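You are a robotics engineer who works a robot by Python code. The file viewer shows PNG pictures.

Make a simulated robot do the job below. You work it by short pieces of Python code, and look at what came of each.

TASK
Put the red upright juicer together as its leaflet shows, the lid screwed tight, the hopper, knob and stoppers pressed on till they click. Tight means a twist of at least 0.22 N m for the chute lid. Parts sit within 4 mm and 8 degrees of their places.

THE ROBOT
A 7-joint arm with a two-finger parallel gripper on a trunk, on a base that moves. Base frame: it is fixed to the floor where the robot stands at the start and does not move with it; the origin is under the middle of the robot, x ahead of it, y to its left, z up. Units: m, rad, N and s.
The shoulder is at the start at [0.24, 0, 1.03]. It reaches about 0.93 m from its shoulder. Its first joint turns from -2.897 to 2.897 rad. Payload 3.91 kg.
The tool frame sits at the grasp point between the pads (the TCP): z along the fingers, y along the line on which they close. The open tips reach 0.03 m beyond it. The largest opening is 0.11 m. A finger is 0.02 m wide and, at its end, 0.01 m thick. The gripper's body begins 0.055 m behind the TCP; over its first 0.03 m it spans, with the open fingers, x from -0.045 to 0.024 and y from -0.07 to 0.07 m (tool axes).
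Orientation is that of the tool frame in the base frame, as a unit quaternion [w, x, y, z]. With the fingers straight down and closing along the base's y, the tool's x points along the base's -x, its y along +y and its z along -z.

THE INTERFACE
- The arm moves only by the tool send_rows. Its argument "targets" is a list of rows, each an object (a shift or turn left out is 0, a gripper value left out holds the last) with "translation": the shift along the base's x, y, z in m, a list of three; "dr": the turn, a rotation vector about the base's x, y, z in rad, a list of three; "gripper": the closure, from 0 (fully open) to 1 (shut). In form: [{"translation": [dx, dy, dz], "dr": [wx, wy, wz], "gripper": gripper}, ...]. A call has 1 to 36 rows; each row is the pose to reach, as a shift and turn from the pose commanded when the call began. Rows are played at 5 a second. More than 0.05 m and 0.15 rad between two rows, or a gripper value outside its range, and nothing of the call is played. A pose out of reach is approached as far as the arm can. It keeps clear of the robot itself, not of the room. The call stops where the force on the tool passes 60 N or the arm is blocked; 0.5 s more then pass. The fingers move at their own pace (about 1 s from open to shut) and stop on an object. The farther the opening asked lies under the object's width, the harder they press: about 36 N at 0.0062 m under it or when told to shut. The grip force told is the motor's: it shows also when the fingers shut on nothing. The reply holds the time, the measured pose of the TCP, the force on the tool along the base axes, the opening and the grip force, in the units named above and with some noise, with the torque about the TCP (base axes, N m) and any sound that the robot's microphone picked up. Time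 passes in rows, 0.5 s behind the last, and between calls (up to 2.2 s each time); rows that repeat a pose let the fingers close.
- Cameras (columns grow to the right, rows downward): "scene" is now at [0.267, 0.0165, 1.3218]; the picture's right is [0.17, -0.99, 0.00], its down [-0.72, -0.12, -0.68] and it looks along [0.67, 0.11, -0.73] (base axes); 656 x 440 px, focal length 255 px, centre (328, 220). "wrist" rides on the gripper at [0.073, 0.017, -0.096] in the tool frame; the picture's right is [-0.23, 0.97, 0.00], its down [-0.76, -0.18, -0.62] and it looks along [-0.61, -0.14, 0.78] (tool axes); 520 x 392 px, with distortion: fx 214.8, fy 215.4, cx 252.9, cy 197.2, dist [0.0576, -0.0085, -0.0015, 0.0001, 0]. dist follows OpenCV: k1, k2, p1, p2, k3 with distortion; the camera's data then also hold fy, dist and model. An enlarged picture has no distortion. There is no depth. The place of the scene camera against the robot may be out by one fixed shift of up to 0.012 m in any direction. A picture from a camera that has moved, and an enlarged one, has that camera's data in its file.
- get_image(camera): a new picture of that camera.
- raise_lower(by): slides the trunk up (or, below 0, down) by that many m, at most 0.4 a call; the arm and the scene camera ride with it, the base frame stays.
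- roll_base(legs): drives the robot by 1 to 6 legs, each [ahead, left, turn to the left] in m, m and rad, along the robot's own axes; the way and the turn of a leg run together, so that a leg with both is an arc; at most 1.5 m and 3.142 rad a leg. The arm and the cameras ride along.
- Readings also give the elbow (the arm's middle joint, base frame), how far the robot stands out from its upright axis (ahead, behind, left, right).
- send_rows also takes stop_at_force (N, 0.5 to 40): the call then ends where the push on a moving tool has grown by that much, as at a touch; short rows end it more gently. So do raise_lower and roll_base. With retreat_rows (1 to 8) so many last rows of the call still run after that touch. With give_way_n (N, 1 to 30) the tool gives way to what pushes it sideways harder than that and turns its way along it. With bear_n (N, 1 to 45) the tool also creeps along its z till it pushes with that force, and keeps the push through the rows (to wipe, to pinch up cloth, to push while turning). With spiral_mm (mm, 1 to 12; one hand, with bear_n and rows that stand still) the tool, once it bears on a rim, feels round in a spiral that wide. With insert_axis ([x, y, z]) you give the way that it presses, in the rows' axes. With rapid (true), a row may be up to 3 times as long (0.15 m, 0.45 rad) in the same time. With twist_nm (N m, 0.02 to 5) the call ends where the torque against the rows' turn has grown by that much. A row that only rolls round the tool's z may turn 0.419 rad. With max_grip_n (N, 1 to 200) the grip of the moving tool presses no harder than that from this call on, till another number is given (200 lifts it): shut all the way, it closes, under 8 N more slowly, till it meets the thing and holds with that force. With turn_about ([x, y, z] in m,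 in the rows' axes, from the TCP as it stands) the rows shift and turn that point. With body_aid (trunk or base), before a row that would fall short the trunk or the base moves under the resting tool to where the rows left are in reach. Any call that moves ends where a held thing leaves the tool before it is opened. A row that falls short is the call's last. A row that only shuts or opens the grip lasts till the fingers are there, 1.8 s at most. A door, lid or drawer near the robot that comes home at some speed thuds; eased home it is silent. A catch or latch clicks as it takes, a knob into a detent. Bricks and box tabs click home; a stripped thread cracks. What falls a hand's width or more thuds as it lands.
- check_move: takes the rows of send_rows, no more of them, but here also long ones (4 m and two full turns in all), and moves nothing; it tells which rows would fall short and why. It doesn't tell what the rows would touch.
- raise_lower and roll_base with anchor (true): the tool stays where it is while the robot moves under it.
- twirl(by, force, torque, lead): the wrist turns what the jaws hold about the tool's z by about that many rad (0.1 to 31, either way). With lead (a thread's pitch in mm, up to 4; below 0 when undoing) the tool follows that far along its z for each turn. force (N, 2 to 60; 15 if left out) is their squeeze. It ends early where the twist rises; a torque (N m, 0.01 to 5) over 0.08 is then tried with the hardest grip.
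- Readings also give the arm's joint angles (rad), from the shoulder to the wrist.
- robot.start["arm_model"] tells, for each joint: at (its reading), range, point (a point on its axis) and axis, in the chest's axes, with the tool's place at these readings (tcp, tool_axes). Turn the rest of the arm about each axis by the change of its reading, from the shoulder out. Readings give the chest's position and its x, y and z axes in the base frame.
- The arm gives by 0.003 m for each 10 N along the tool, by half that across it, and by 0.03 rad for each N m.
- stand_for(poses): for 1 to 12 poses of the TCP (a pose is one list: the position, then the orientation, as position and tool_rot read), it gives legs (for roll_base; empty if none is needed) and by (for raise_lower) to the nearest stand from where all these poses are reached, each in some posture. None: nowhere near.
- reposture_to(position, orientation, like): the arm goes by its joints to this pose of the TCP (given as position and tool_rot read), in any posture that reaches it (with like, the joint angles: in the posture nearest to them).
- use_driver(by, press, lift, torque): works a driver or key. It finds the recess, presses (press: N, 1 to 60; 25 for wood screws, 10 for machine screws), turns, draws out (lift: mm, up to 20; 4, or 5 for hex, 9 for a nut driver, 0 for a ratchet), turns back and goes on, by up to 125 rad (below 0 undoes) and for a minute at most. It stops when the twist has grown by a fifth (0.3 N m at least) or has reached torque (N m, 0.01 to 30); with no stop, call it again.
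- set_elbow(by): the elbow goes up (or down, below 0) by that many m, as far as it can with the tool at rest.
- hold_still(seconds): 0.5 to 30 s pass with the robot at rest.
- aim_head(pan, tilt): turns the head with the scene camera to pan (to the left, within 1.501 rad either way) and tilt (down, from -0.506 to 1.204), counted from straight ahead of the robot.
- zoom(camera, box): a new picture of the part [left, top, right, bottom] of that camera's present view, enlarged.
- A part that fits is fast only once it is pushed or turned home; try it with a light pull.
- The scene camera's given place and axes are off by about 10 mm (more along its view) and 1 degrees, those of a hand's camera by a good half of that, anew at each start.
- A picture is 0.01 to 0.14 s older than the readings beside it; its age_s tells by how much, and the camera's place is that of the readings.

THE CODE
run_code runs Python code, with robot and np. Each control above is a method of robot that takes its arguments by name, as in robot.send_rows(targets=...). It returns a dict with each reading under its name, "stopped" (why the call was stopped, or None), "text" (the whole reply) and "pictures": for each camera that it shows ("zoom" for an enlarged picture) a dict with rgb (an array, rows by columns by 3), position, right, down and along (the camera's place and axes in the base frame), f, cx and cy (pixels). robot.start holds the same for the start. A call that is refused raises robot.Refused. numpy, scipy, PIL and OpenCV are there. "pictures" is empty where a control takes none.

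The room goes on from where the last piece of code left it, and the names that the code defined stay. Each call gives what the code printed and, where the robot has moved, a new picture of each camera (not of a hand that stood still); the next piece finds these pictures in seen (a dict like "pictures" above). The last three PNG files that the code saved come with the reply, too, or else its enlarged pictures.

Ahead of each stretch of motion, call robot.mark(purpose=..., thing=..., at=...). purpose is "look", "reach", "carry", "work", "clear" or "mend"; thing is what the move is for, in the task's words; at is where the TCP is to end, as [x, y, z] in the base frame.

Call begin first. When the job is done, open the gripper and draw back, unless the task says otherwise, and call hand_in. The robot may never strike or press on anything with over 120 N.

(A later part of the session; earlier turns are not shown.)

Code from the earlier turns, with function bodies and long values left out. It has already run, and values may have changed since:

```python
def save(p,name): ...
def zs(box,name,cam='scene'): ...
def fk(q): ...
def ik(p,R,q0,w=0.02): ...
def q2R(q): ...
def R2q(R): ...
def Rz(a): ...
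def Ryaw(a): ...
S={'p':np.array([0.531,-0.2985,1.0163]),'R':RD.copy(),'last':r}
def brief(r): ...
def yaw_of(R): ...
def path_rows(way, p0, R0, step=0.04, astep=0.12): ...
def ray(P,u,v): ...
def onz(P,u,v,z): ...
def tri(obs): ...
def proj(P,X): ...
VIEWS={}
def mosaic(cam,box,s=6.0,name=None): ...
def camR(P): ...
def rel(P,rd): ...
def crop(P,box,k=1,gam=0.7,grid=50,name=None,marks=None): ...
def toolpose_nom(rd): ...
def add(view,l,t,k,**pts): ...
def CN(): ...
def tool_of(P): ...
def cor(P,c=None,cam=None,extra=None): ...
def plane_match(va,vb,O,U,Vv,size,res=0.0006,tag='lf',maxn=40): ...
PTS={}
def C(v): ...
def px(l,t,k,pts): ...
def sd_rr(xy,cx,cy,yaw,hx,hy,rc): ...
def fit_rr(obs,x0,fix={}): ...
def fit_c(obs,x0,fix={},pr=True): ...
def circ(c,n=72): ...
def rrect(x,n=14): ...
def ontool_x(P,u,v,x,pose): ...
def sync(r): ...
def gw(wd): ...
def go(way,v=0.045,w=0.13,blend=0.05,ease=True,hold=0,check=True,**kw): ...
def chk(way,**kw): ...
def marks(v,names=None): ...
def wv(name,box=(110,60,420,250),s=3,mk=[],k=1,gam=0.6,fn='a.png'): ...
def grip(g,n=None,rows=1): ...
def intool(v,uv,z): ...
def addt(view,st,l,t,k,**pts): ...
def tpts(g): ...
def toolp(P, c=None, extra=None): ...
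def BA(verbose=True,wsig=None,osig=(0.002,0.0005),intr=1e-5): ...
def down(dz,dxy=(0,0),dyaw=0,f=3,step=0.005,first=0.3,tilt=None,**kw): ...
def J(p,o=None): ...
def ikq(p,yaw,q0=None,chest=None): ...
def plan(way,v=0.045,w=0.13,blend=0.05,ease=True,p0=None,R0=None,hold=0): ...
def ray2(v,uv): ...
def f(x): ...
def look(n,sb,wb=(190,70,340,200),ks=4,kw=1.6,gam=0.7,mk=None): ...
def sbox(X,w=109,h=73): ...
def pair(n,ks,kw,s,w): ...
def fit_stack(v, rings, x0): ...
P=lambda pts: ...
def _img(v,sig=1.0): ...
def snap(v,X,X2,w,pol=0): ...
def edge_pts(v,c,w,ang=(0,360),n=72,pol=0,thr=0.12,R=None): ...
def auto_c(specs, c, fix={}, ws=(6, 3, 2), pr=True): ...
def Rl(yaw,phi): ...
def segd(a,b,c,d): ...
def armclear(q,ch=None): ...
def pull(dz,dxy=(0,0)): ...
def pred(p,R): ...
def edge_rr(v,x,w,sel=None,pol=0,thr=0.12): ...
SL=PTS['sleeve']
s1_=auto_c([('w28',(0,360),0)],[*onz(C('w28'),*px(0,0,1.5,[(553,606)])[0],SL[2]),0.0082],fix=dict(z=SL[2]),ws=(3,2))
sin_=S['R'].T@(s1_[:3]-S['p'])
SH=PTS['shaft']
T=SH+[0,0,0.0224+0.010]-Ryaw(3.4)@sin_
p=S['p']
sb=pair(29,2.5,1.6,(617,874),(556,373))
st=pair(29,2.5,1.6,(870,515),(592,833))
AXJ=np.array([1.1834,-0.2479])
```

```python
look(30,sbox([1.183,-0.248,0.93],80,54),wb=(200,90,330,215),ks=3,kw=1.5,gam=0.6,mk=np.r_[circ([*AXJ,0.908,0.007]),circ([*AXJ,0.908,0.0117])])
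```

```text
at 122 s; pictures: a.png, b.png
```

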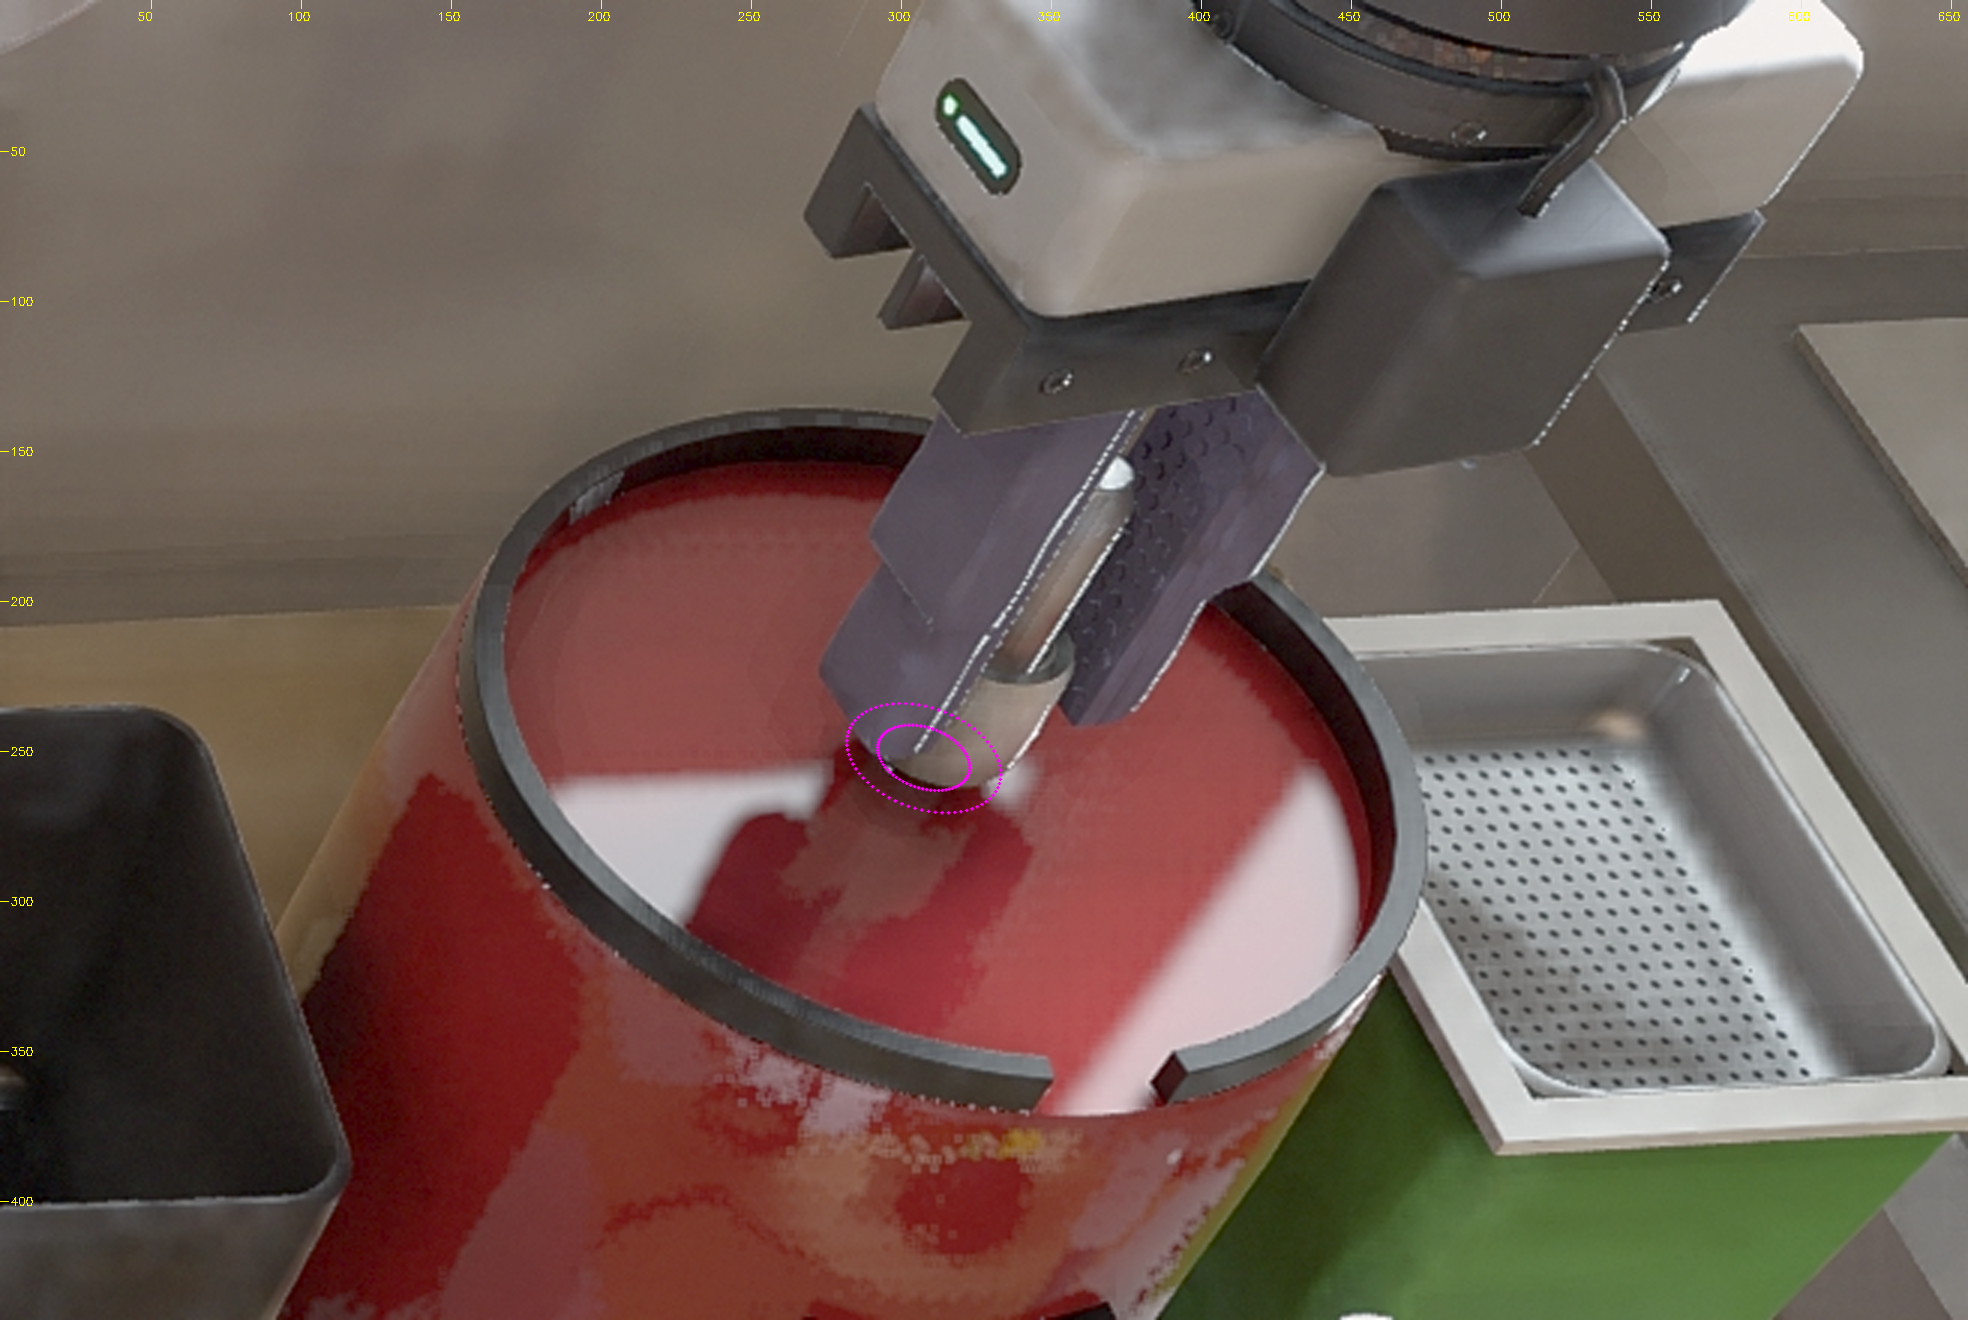

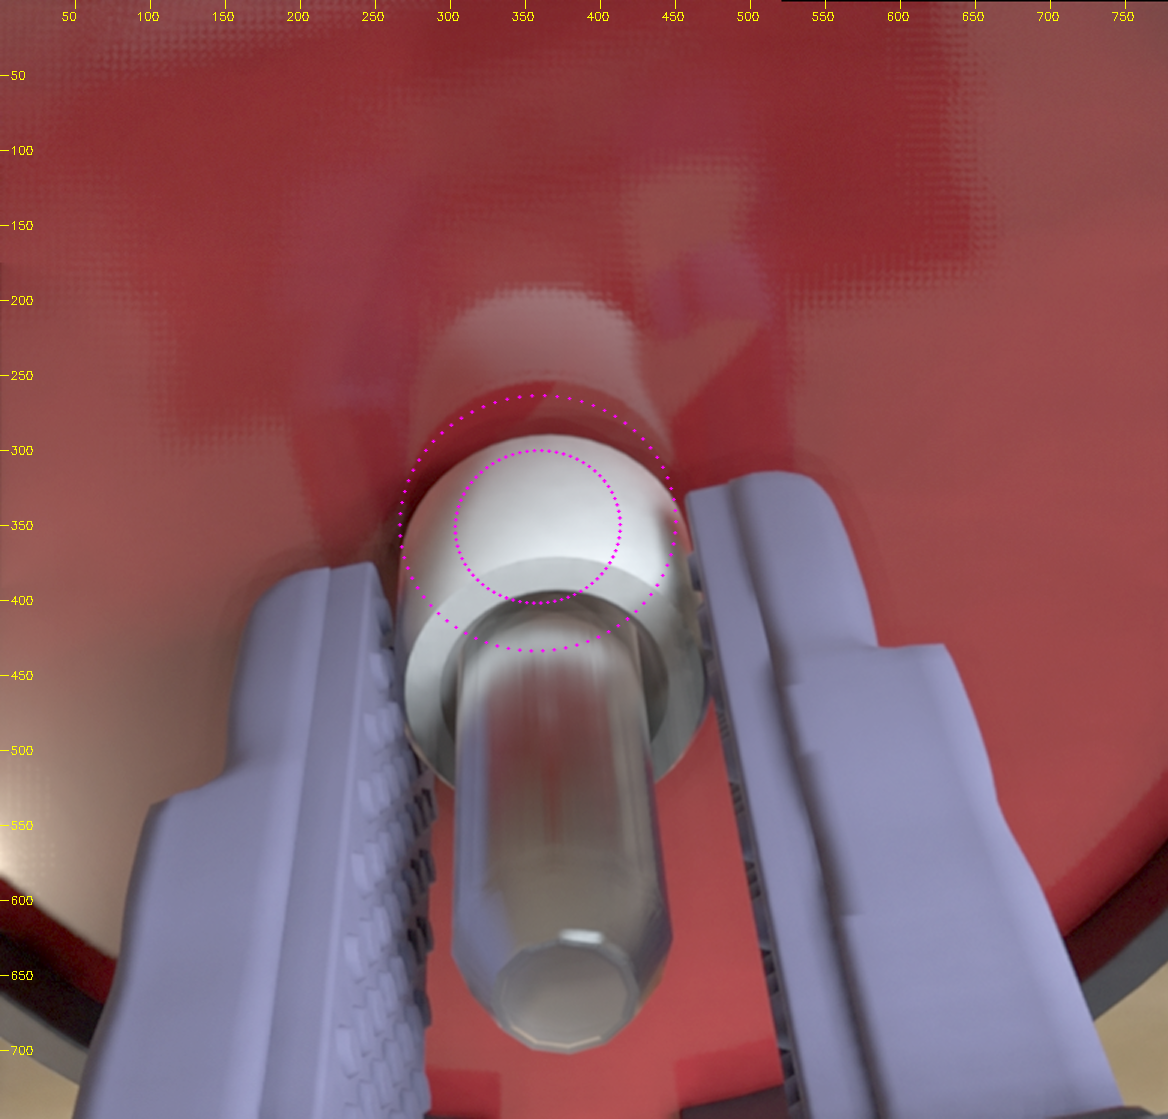

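```python
import inspect
crop(VIEWS['s1'],[330,220,1195,795],2.5,0.9,grid=0,name='a.png')
crop(VIEWS['s30'],[0,0,3000,3000],2,0.6,name='b.png')
crop(VIEWS['w30'],[0,0,3000,3000],2,0.6,name='c.png')
print(VIEWS['s1']['rgb'].shape,VIEWS['s2']['rgb'].shape)
```

```text
(959, 2279, 3) (1320, 2640, 3)
at 122 s; pictures: b.png, c.png
```

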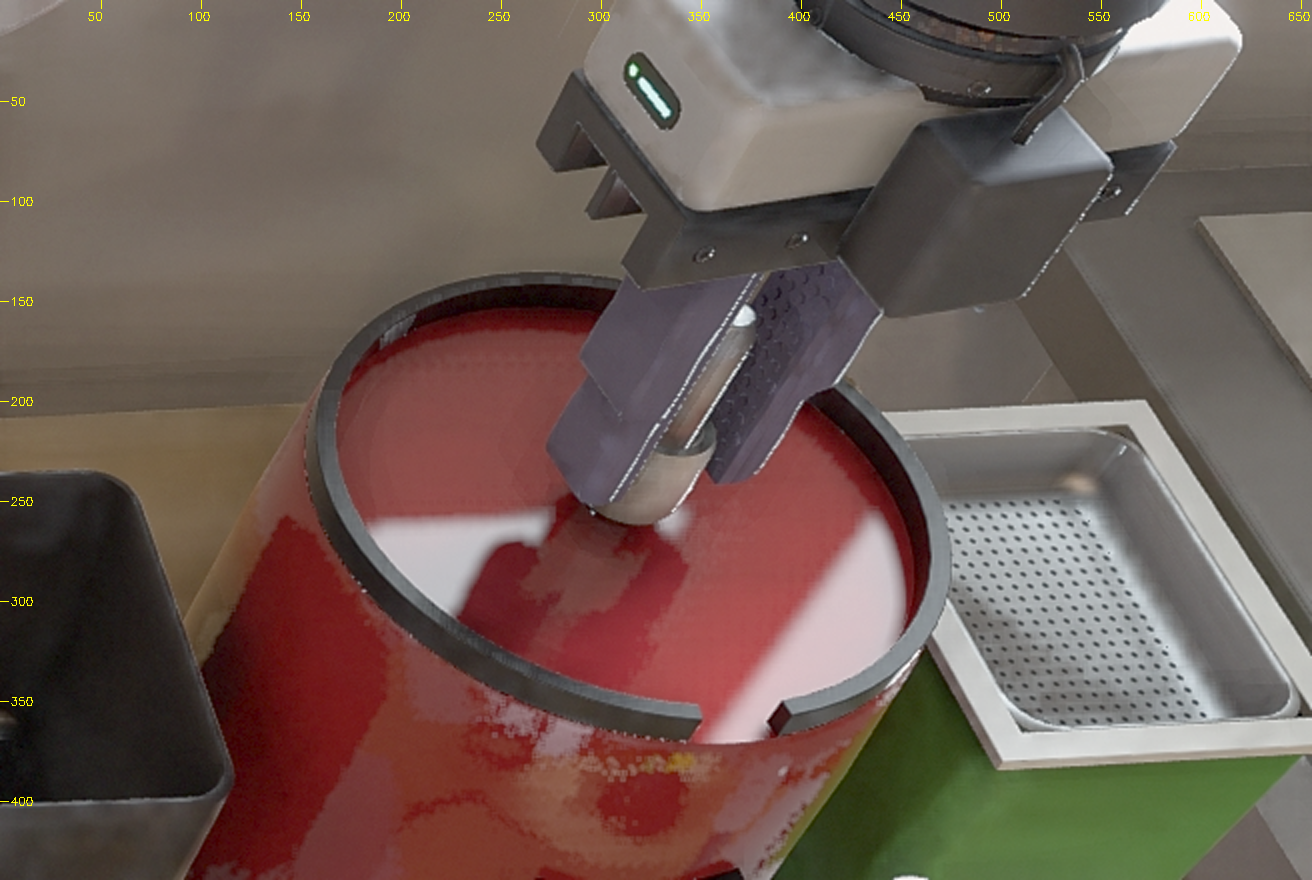

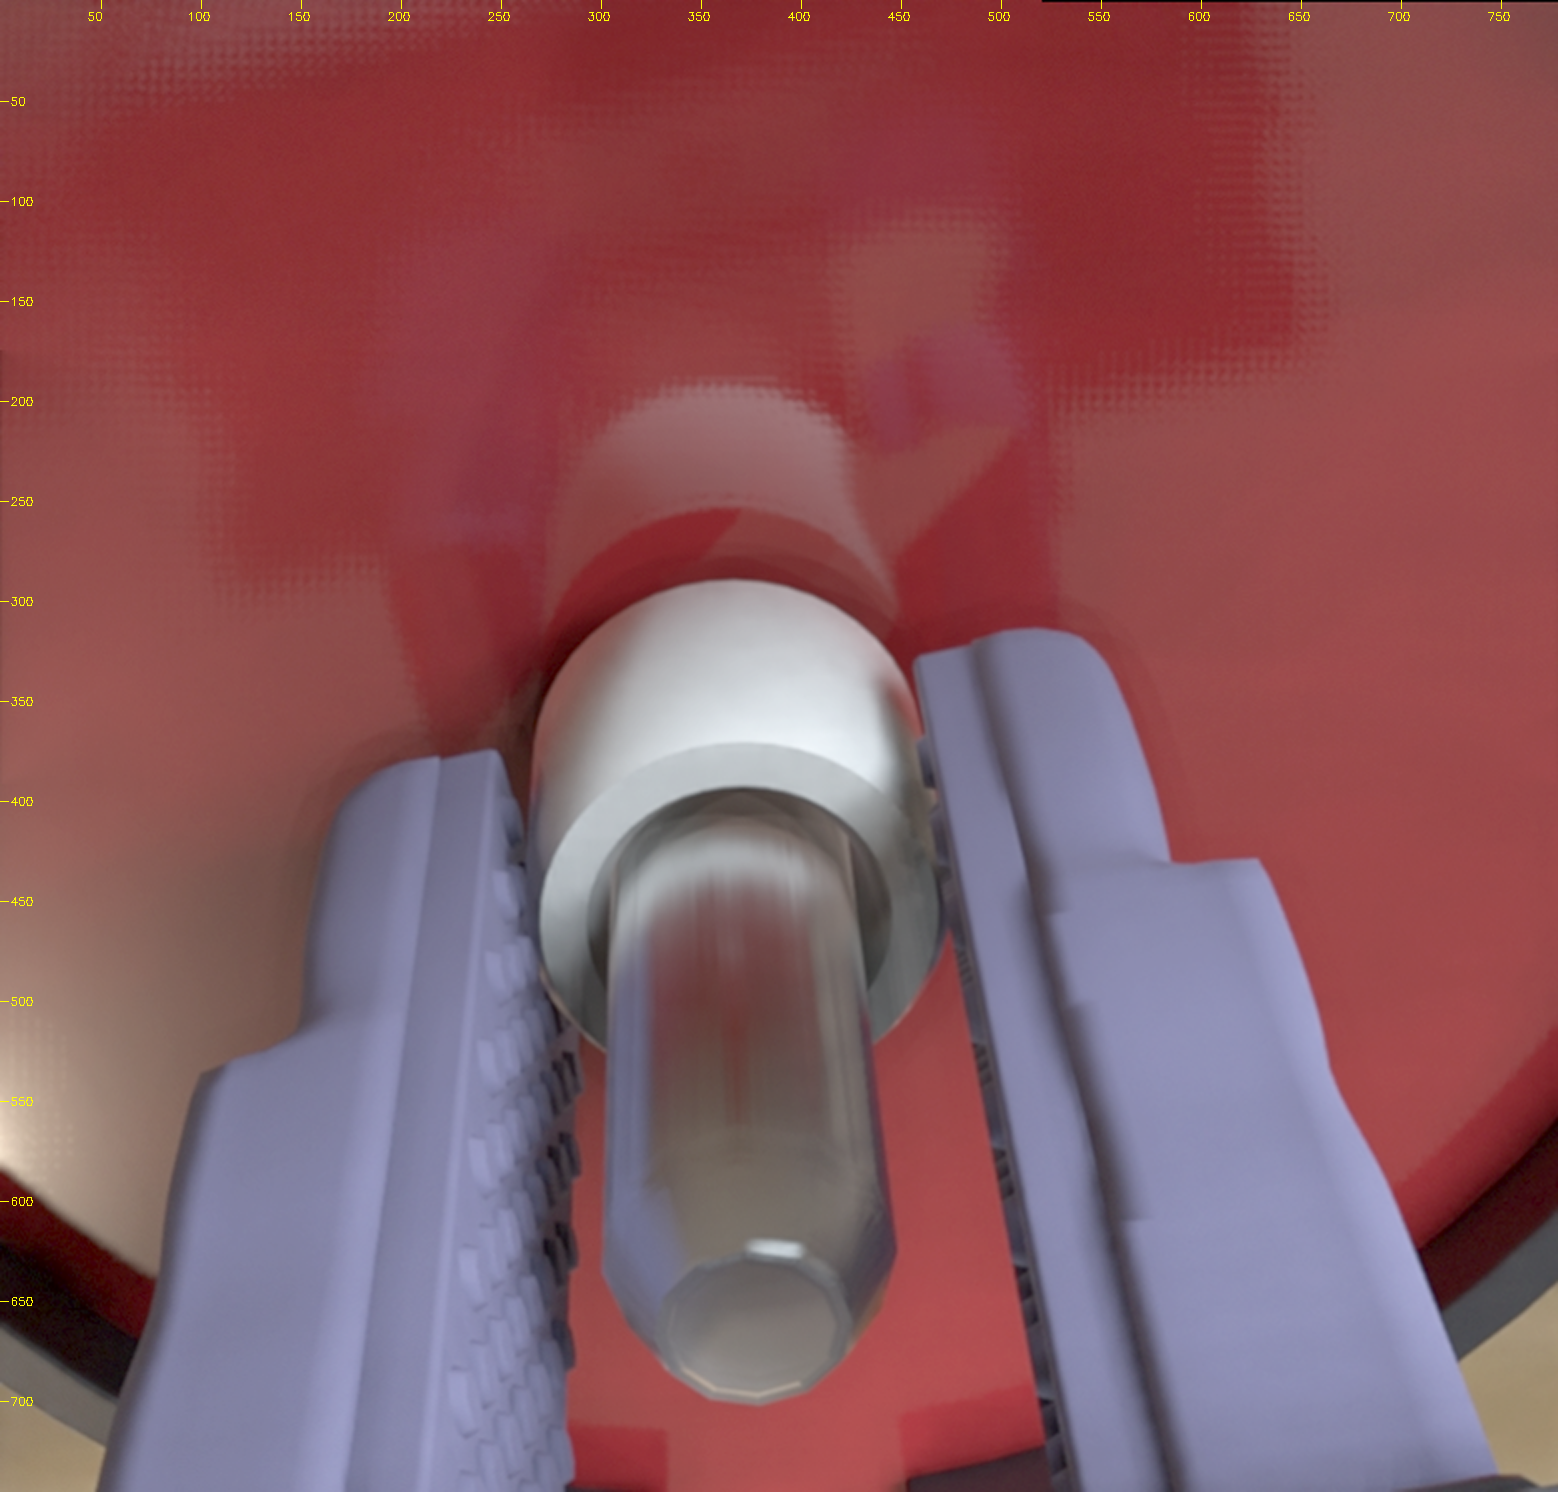

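View /workdir/runs/start0/a.png

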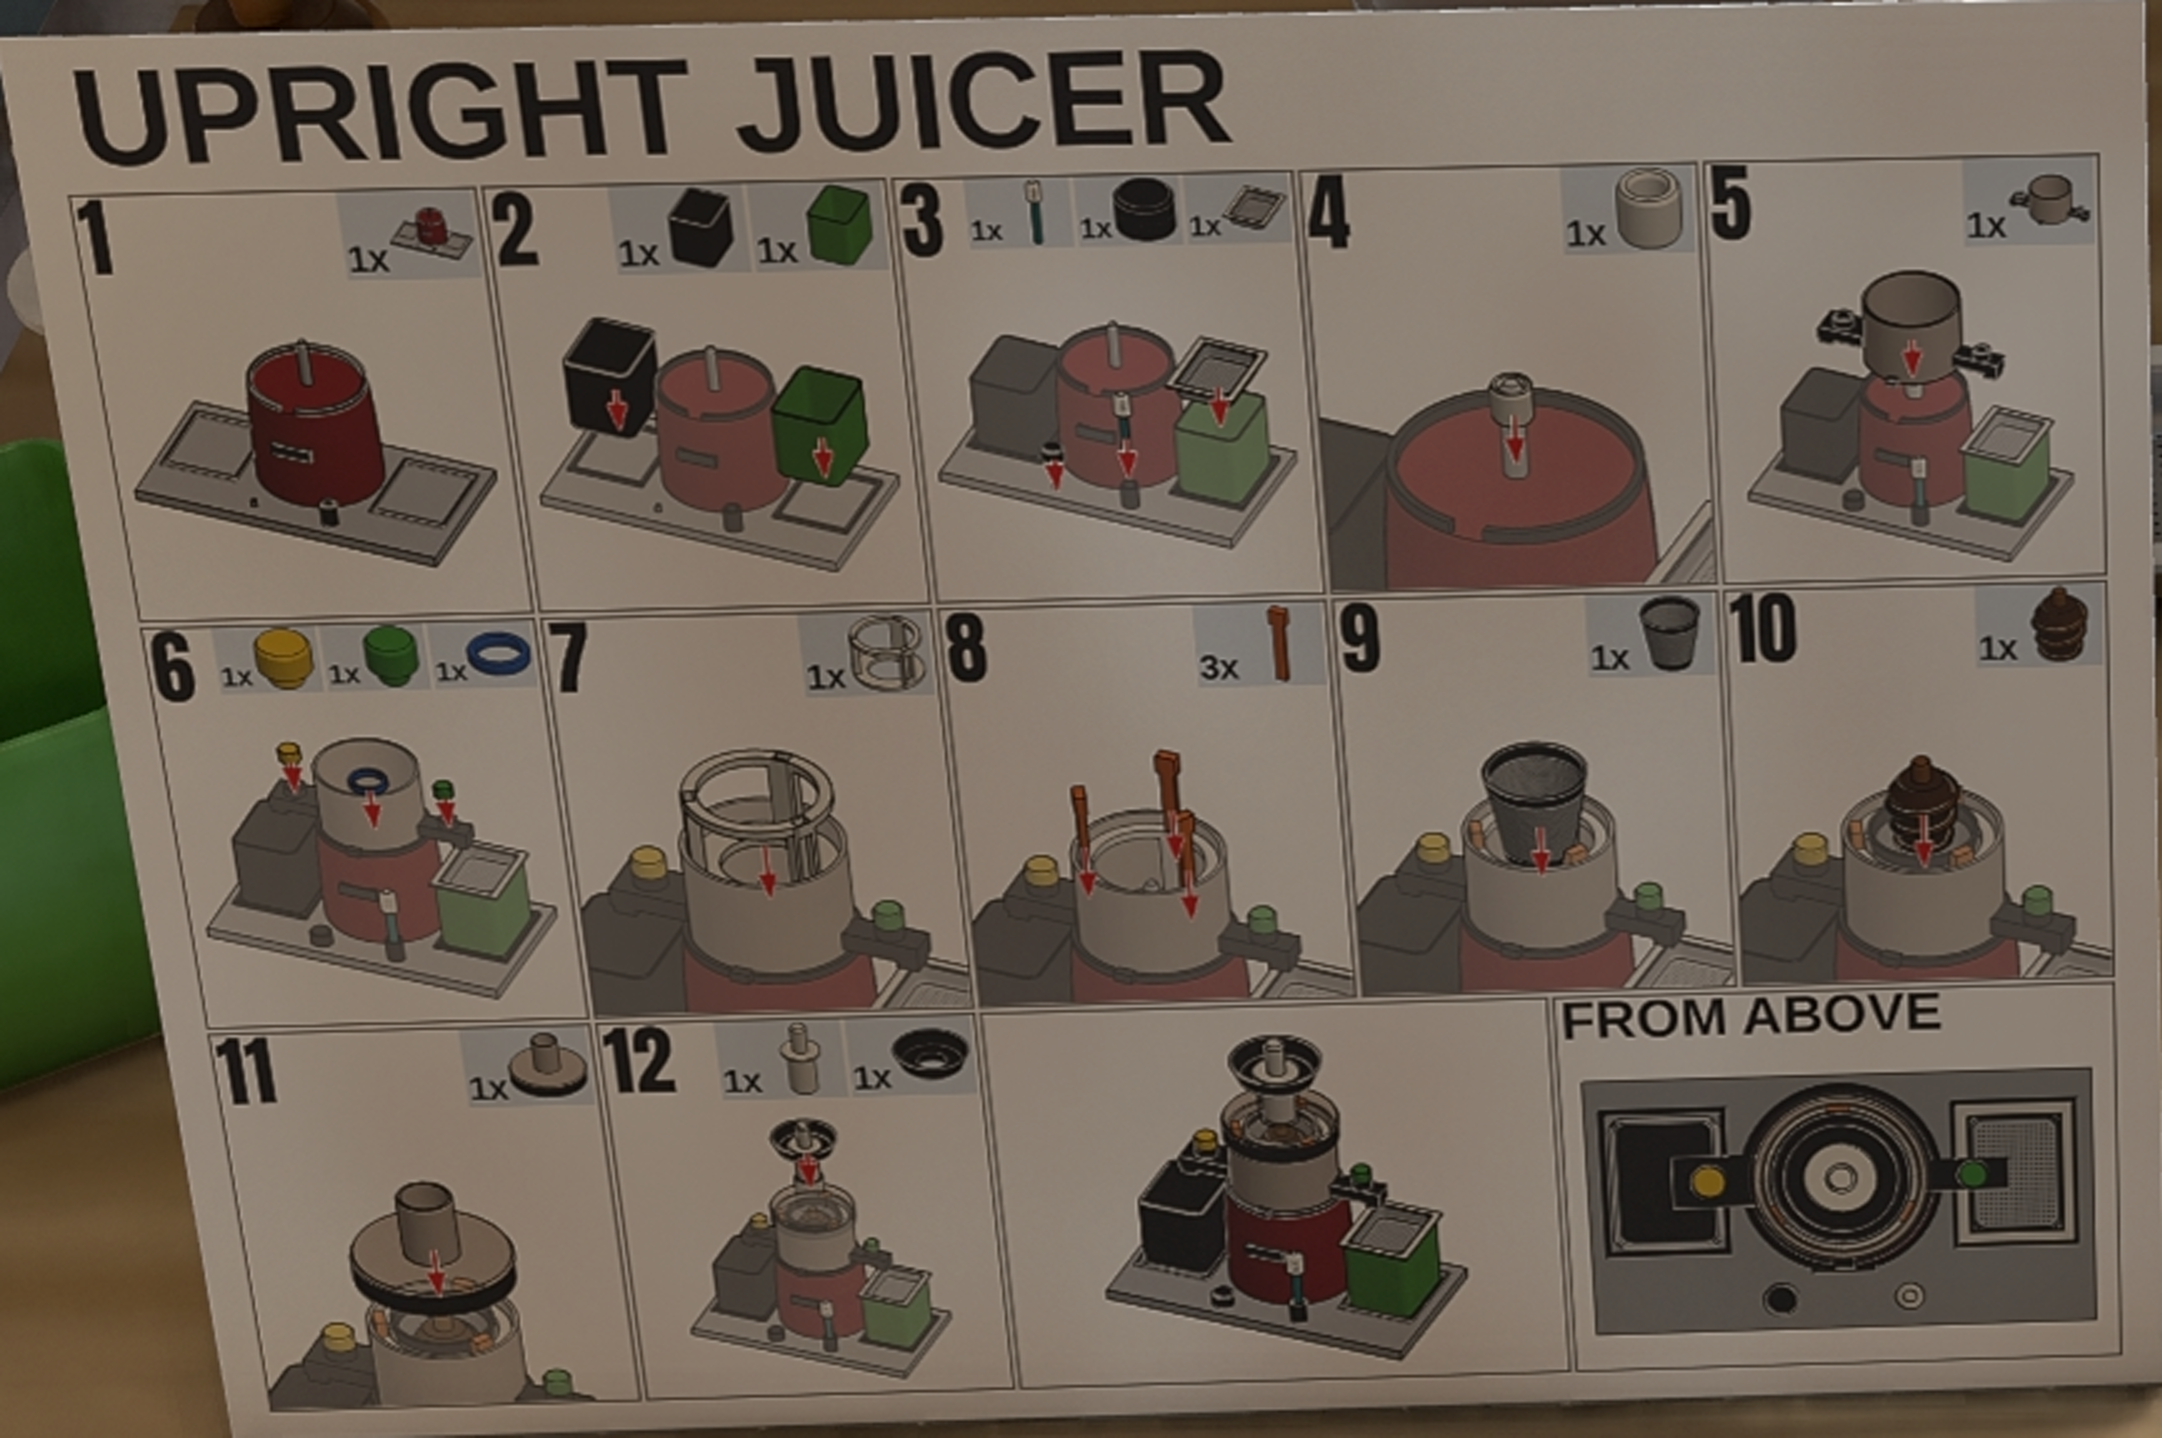

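```python
print(S['last']['text'])
robot.mark(purpose='work',thing='white sleeve',at=[1.1822,-0.2491,0.949])
r=sync(robot.send_rows(targets=[{}]*4,bear_n=7))
look(31,sbox([1.1834,-0.2479,0.92]),ks=2,kw=1.6,gam=0.6,mk=np.zeros((1,3)))
```

```text
t: 121.7
position: [1.1818, -0.2483, 0.9558]
tool_rot: [-0.002, 0.992, 0.13, 0.0]
force: [-0.6, 1.1, 0.4]
wrist_torque: [0.03, 0.0, 0.0]
width: 0.0226
finger_force: 17.9
joint angles: [0.721, 1.696, 1.801, 1.019, 1.344, 1.445, -1.374]
elbow: [0.9917, 0.0576, 1.1959]
joints allow a turn about the tool's z of: [4.363, -1.571]
trunk travel left (down, up): [-0.676, 0.006]
robot x, y, heading: [0.4445, -0.0033, 0.6]
stands out: [0.561, 0.34, 0.34, 0.685]
chest position: [0.5599, 0.0785, 1.1603]
chest axes: [[0.8266, 0.5629, 0.0], [-0.5629, 0.8266, 0.0], [0.0, 0.0, 1.0]]
head pan, tilt: [-0.55, 0.951]
stopped in row 15: the force on the tool changed by as much as was asked; the commanded pose now lies on the row's line, as far along as the tool got
t 122.8 TCP [ 1.1818 -0.2493  0.9507] yaw -2.882 z [0.0015 0.0031] F [-2.7, 1.2, 5.6] T [0.03, 0.04, 0.02] w 0.0226 ff 17.4 stop: None
  q [0.723, 1.688, 1.805, 1.014, 1.347, 1.44, -1.37] elb [0.9939, 0.0566, 1.1944] chest [0.5604, 0.0793, 1.161]
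  >> mean force: [-2.43, 0.96, 2.38]
  >> joints allow a turn about the tool's z of: [4.363, -1.571]
at 123 s; pictures: scene, wrist, a.png, b.png
```

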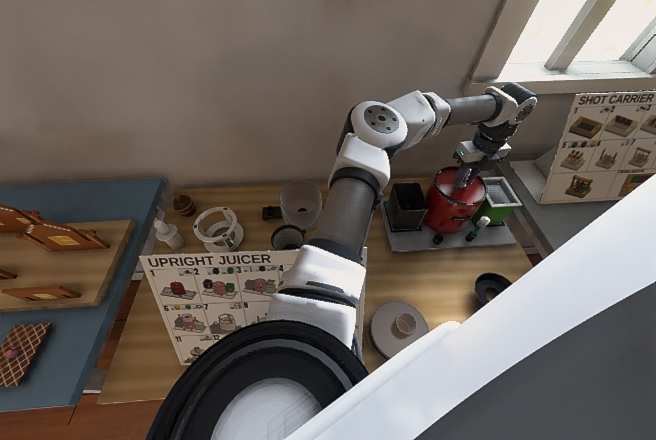

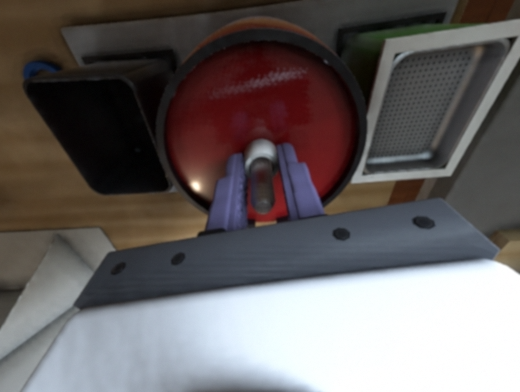

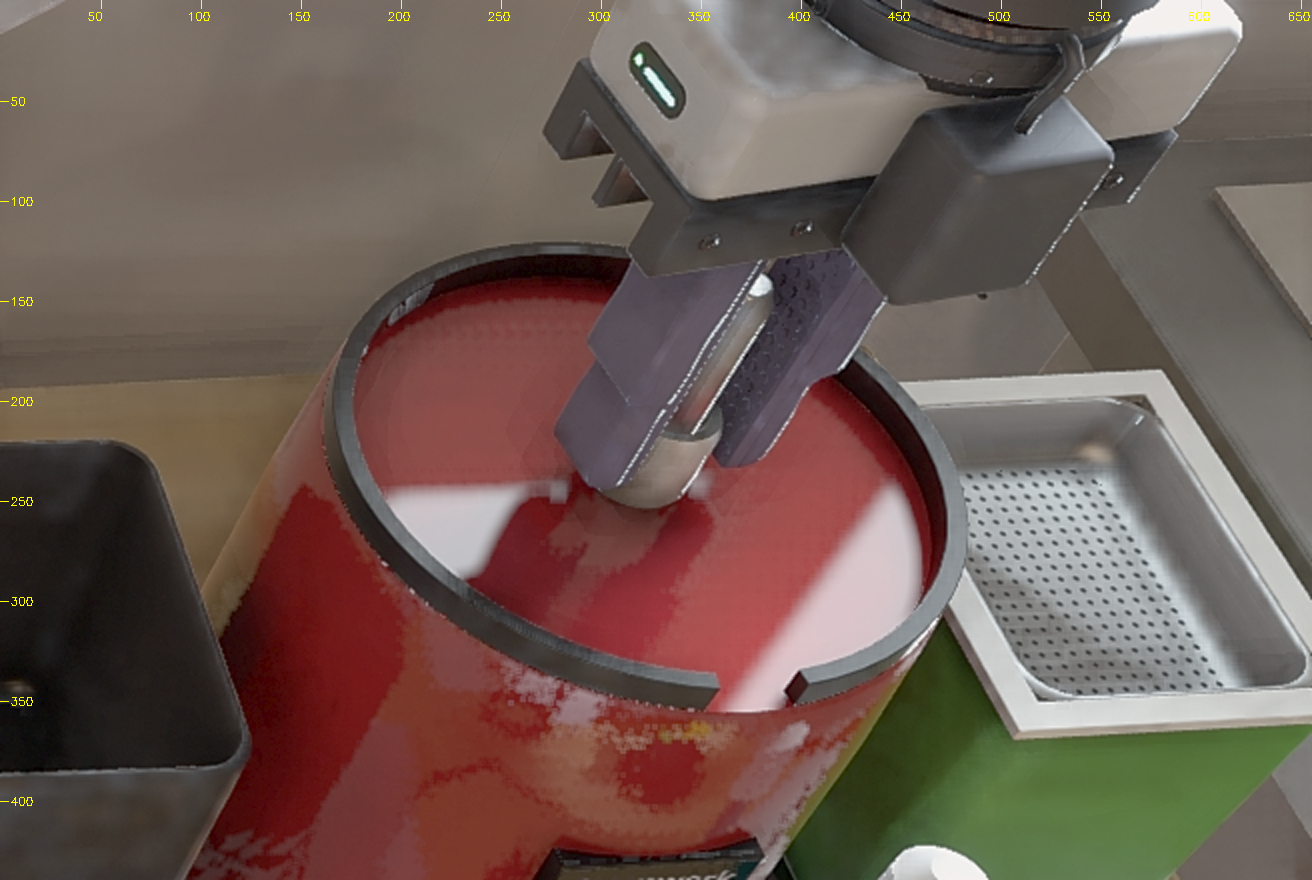

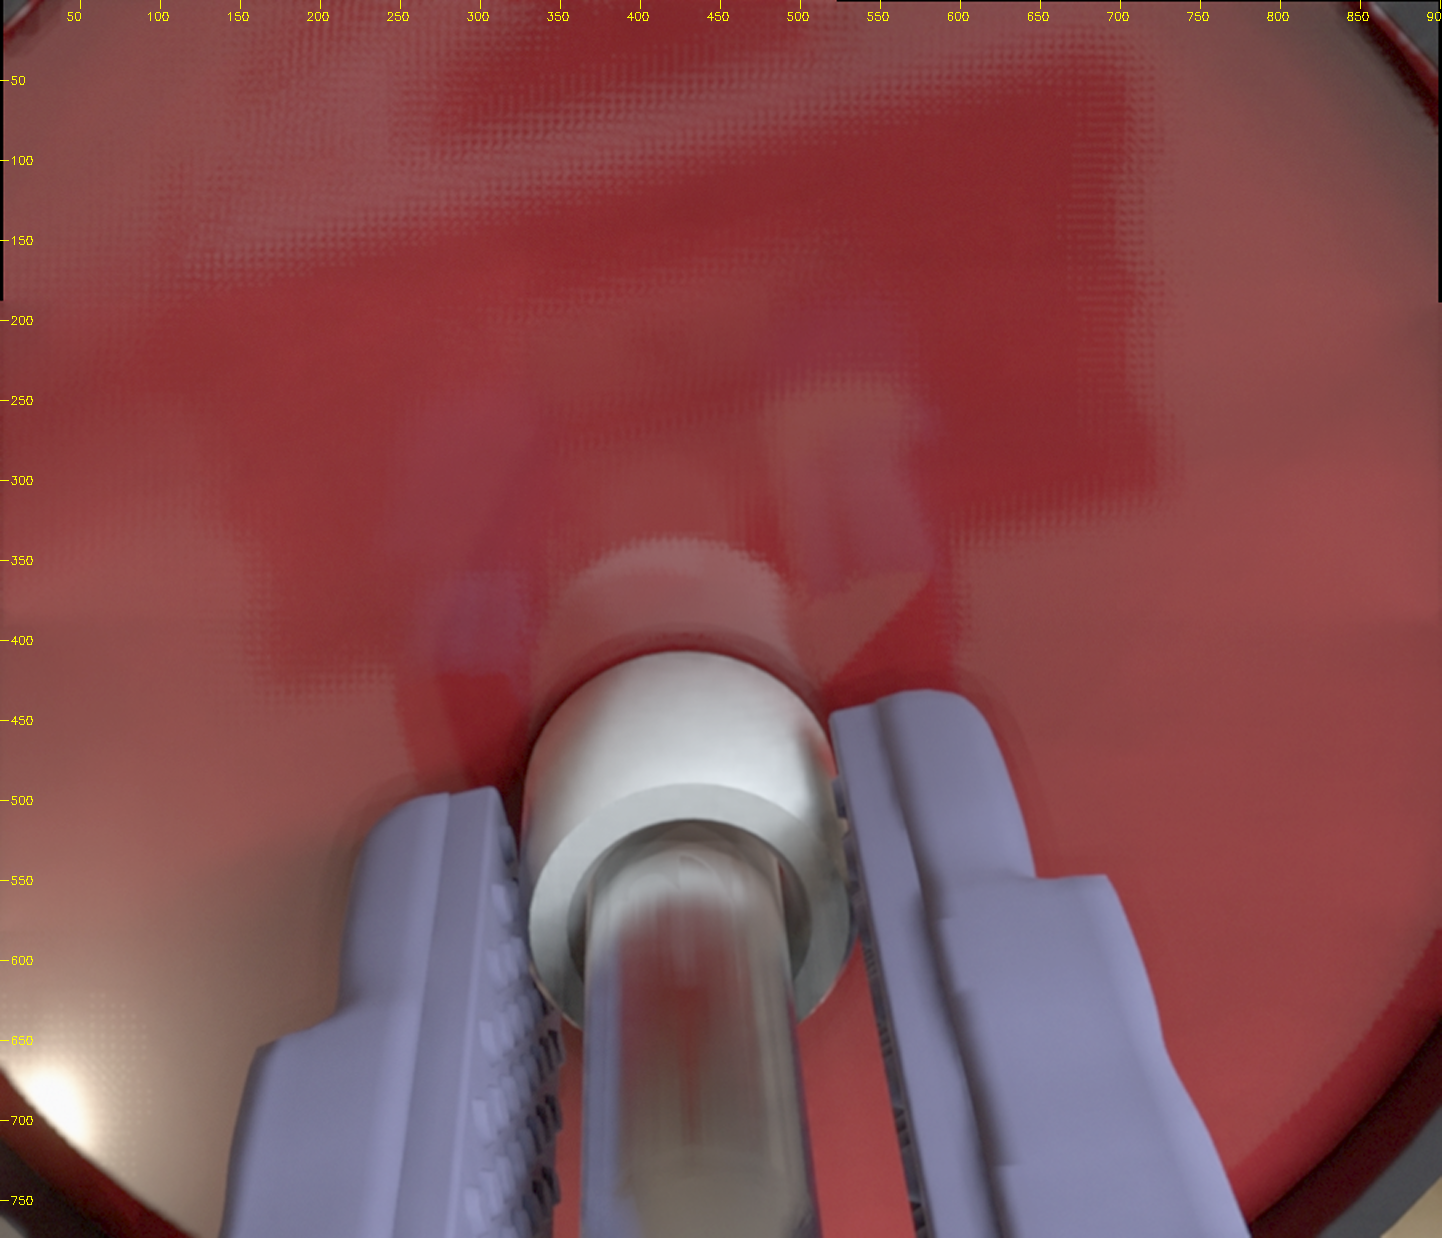

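```python
M=mosaic('scene',[140,170,340,270],name='s31b');crop(M,[0,0,3000,3000],2,0.7,name='a.png')
for v in ['w13','w21','w26','s1','s2','s3','s9','s26']:
    P=C(v);print(v,VIEWS[v]['rgb'].shape,P['position'].round(3),proj(P,[[1.162,0.209,0.81]]).round(0),round(P['f']))
```

```text
w13 (993, 1251, 3) [ 0.821 -0.513  1.031] [[  57. 1565.]] 1088
w21 (911, 1509, 3) [ 1.052 -0.096  0.964] [[ 546. 1132.]] 872
w26 (988, 1841, 3) [1.151 0.174 1.105] [[629. -30.]] 1098
s1 (959, 2279, 3) [0.262 0.009 1.46 ] [[972. 252.]] 1527
s2 (1320, 2640, 3) [0.692 0.011 1.443] [[1196.  307.]] 1528
s3 (899, 1319, 3) [0.692 0.011 1.443] [[-844. -113.]] 1527
s9 (1260, 1440, 3) [0.692 0.011 1.443] [[-244.  277.]] 1528
s26 (660, 2340, 3) [0.666 0.104 1.442] [[972. 304.]] 1528
at 123 s; pictures: none, as the robot has not moved
```

```python
def around(v,X,w,h,k,gam=0.6,name=None,mk=None):
    u,vv=proj(C(v),X)[0];l,t=int(max(0,u-w/2)),int(max(0,vv-h/2));print(v,'l,t',l,t,'k',k)
    return crop(VIEWS[v],[l,t,l+w,t+h],k,gam,name=name,marks=None if mk is None else [(proj(C(v),m),c) for m,c in mk])
B0=[1.162,0.209,0.80]
around('s2',B0,640,440,3,name='a.png');around('s26',B0,640,440,3,name='b.png');crop(VIEWS['w26'],[0,0,3000,3000],1.2,0.6,name='c.png');
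```

```text
s2 l,t 878 98 k 3
s26 l,t 653 95 k 3
at 123 s; pictures: a.png, b.png
```

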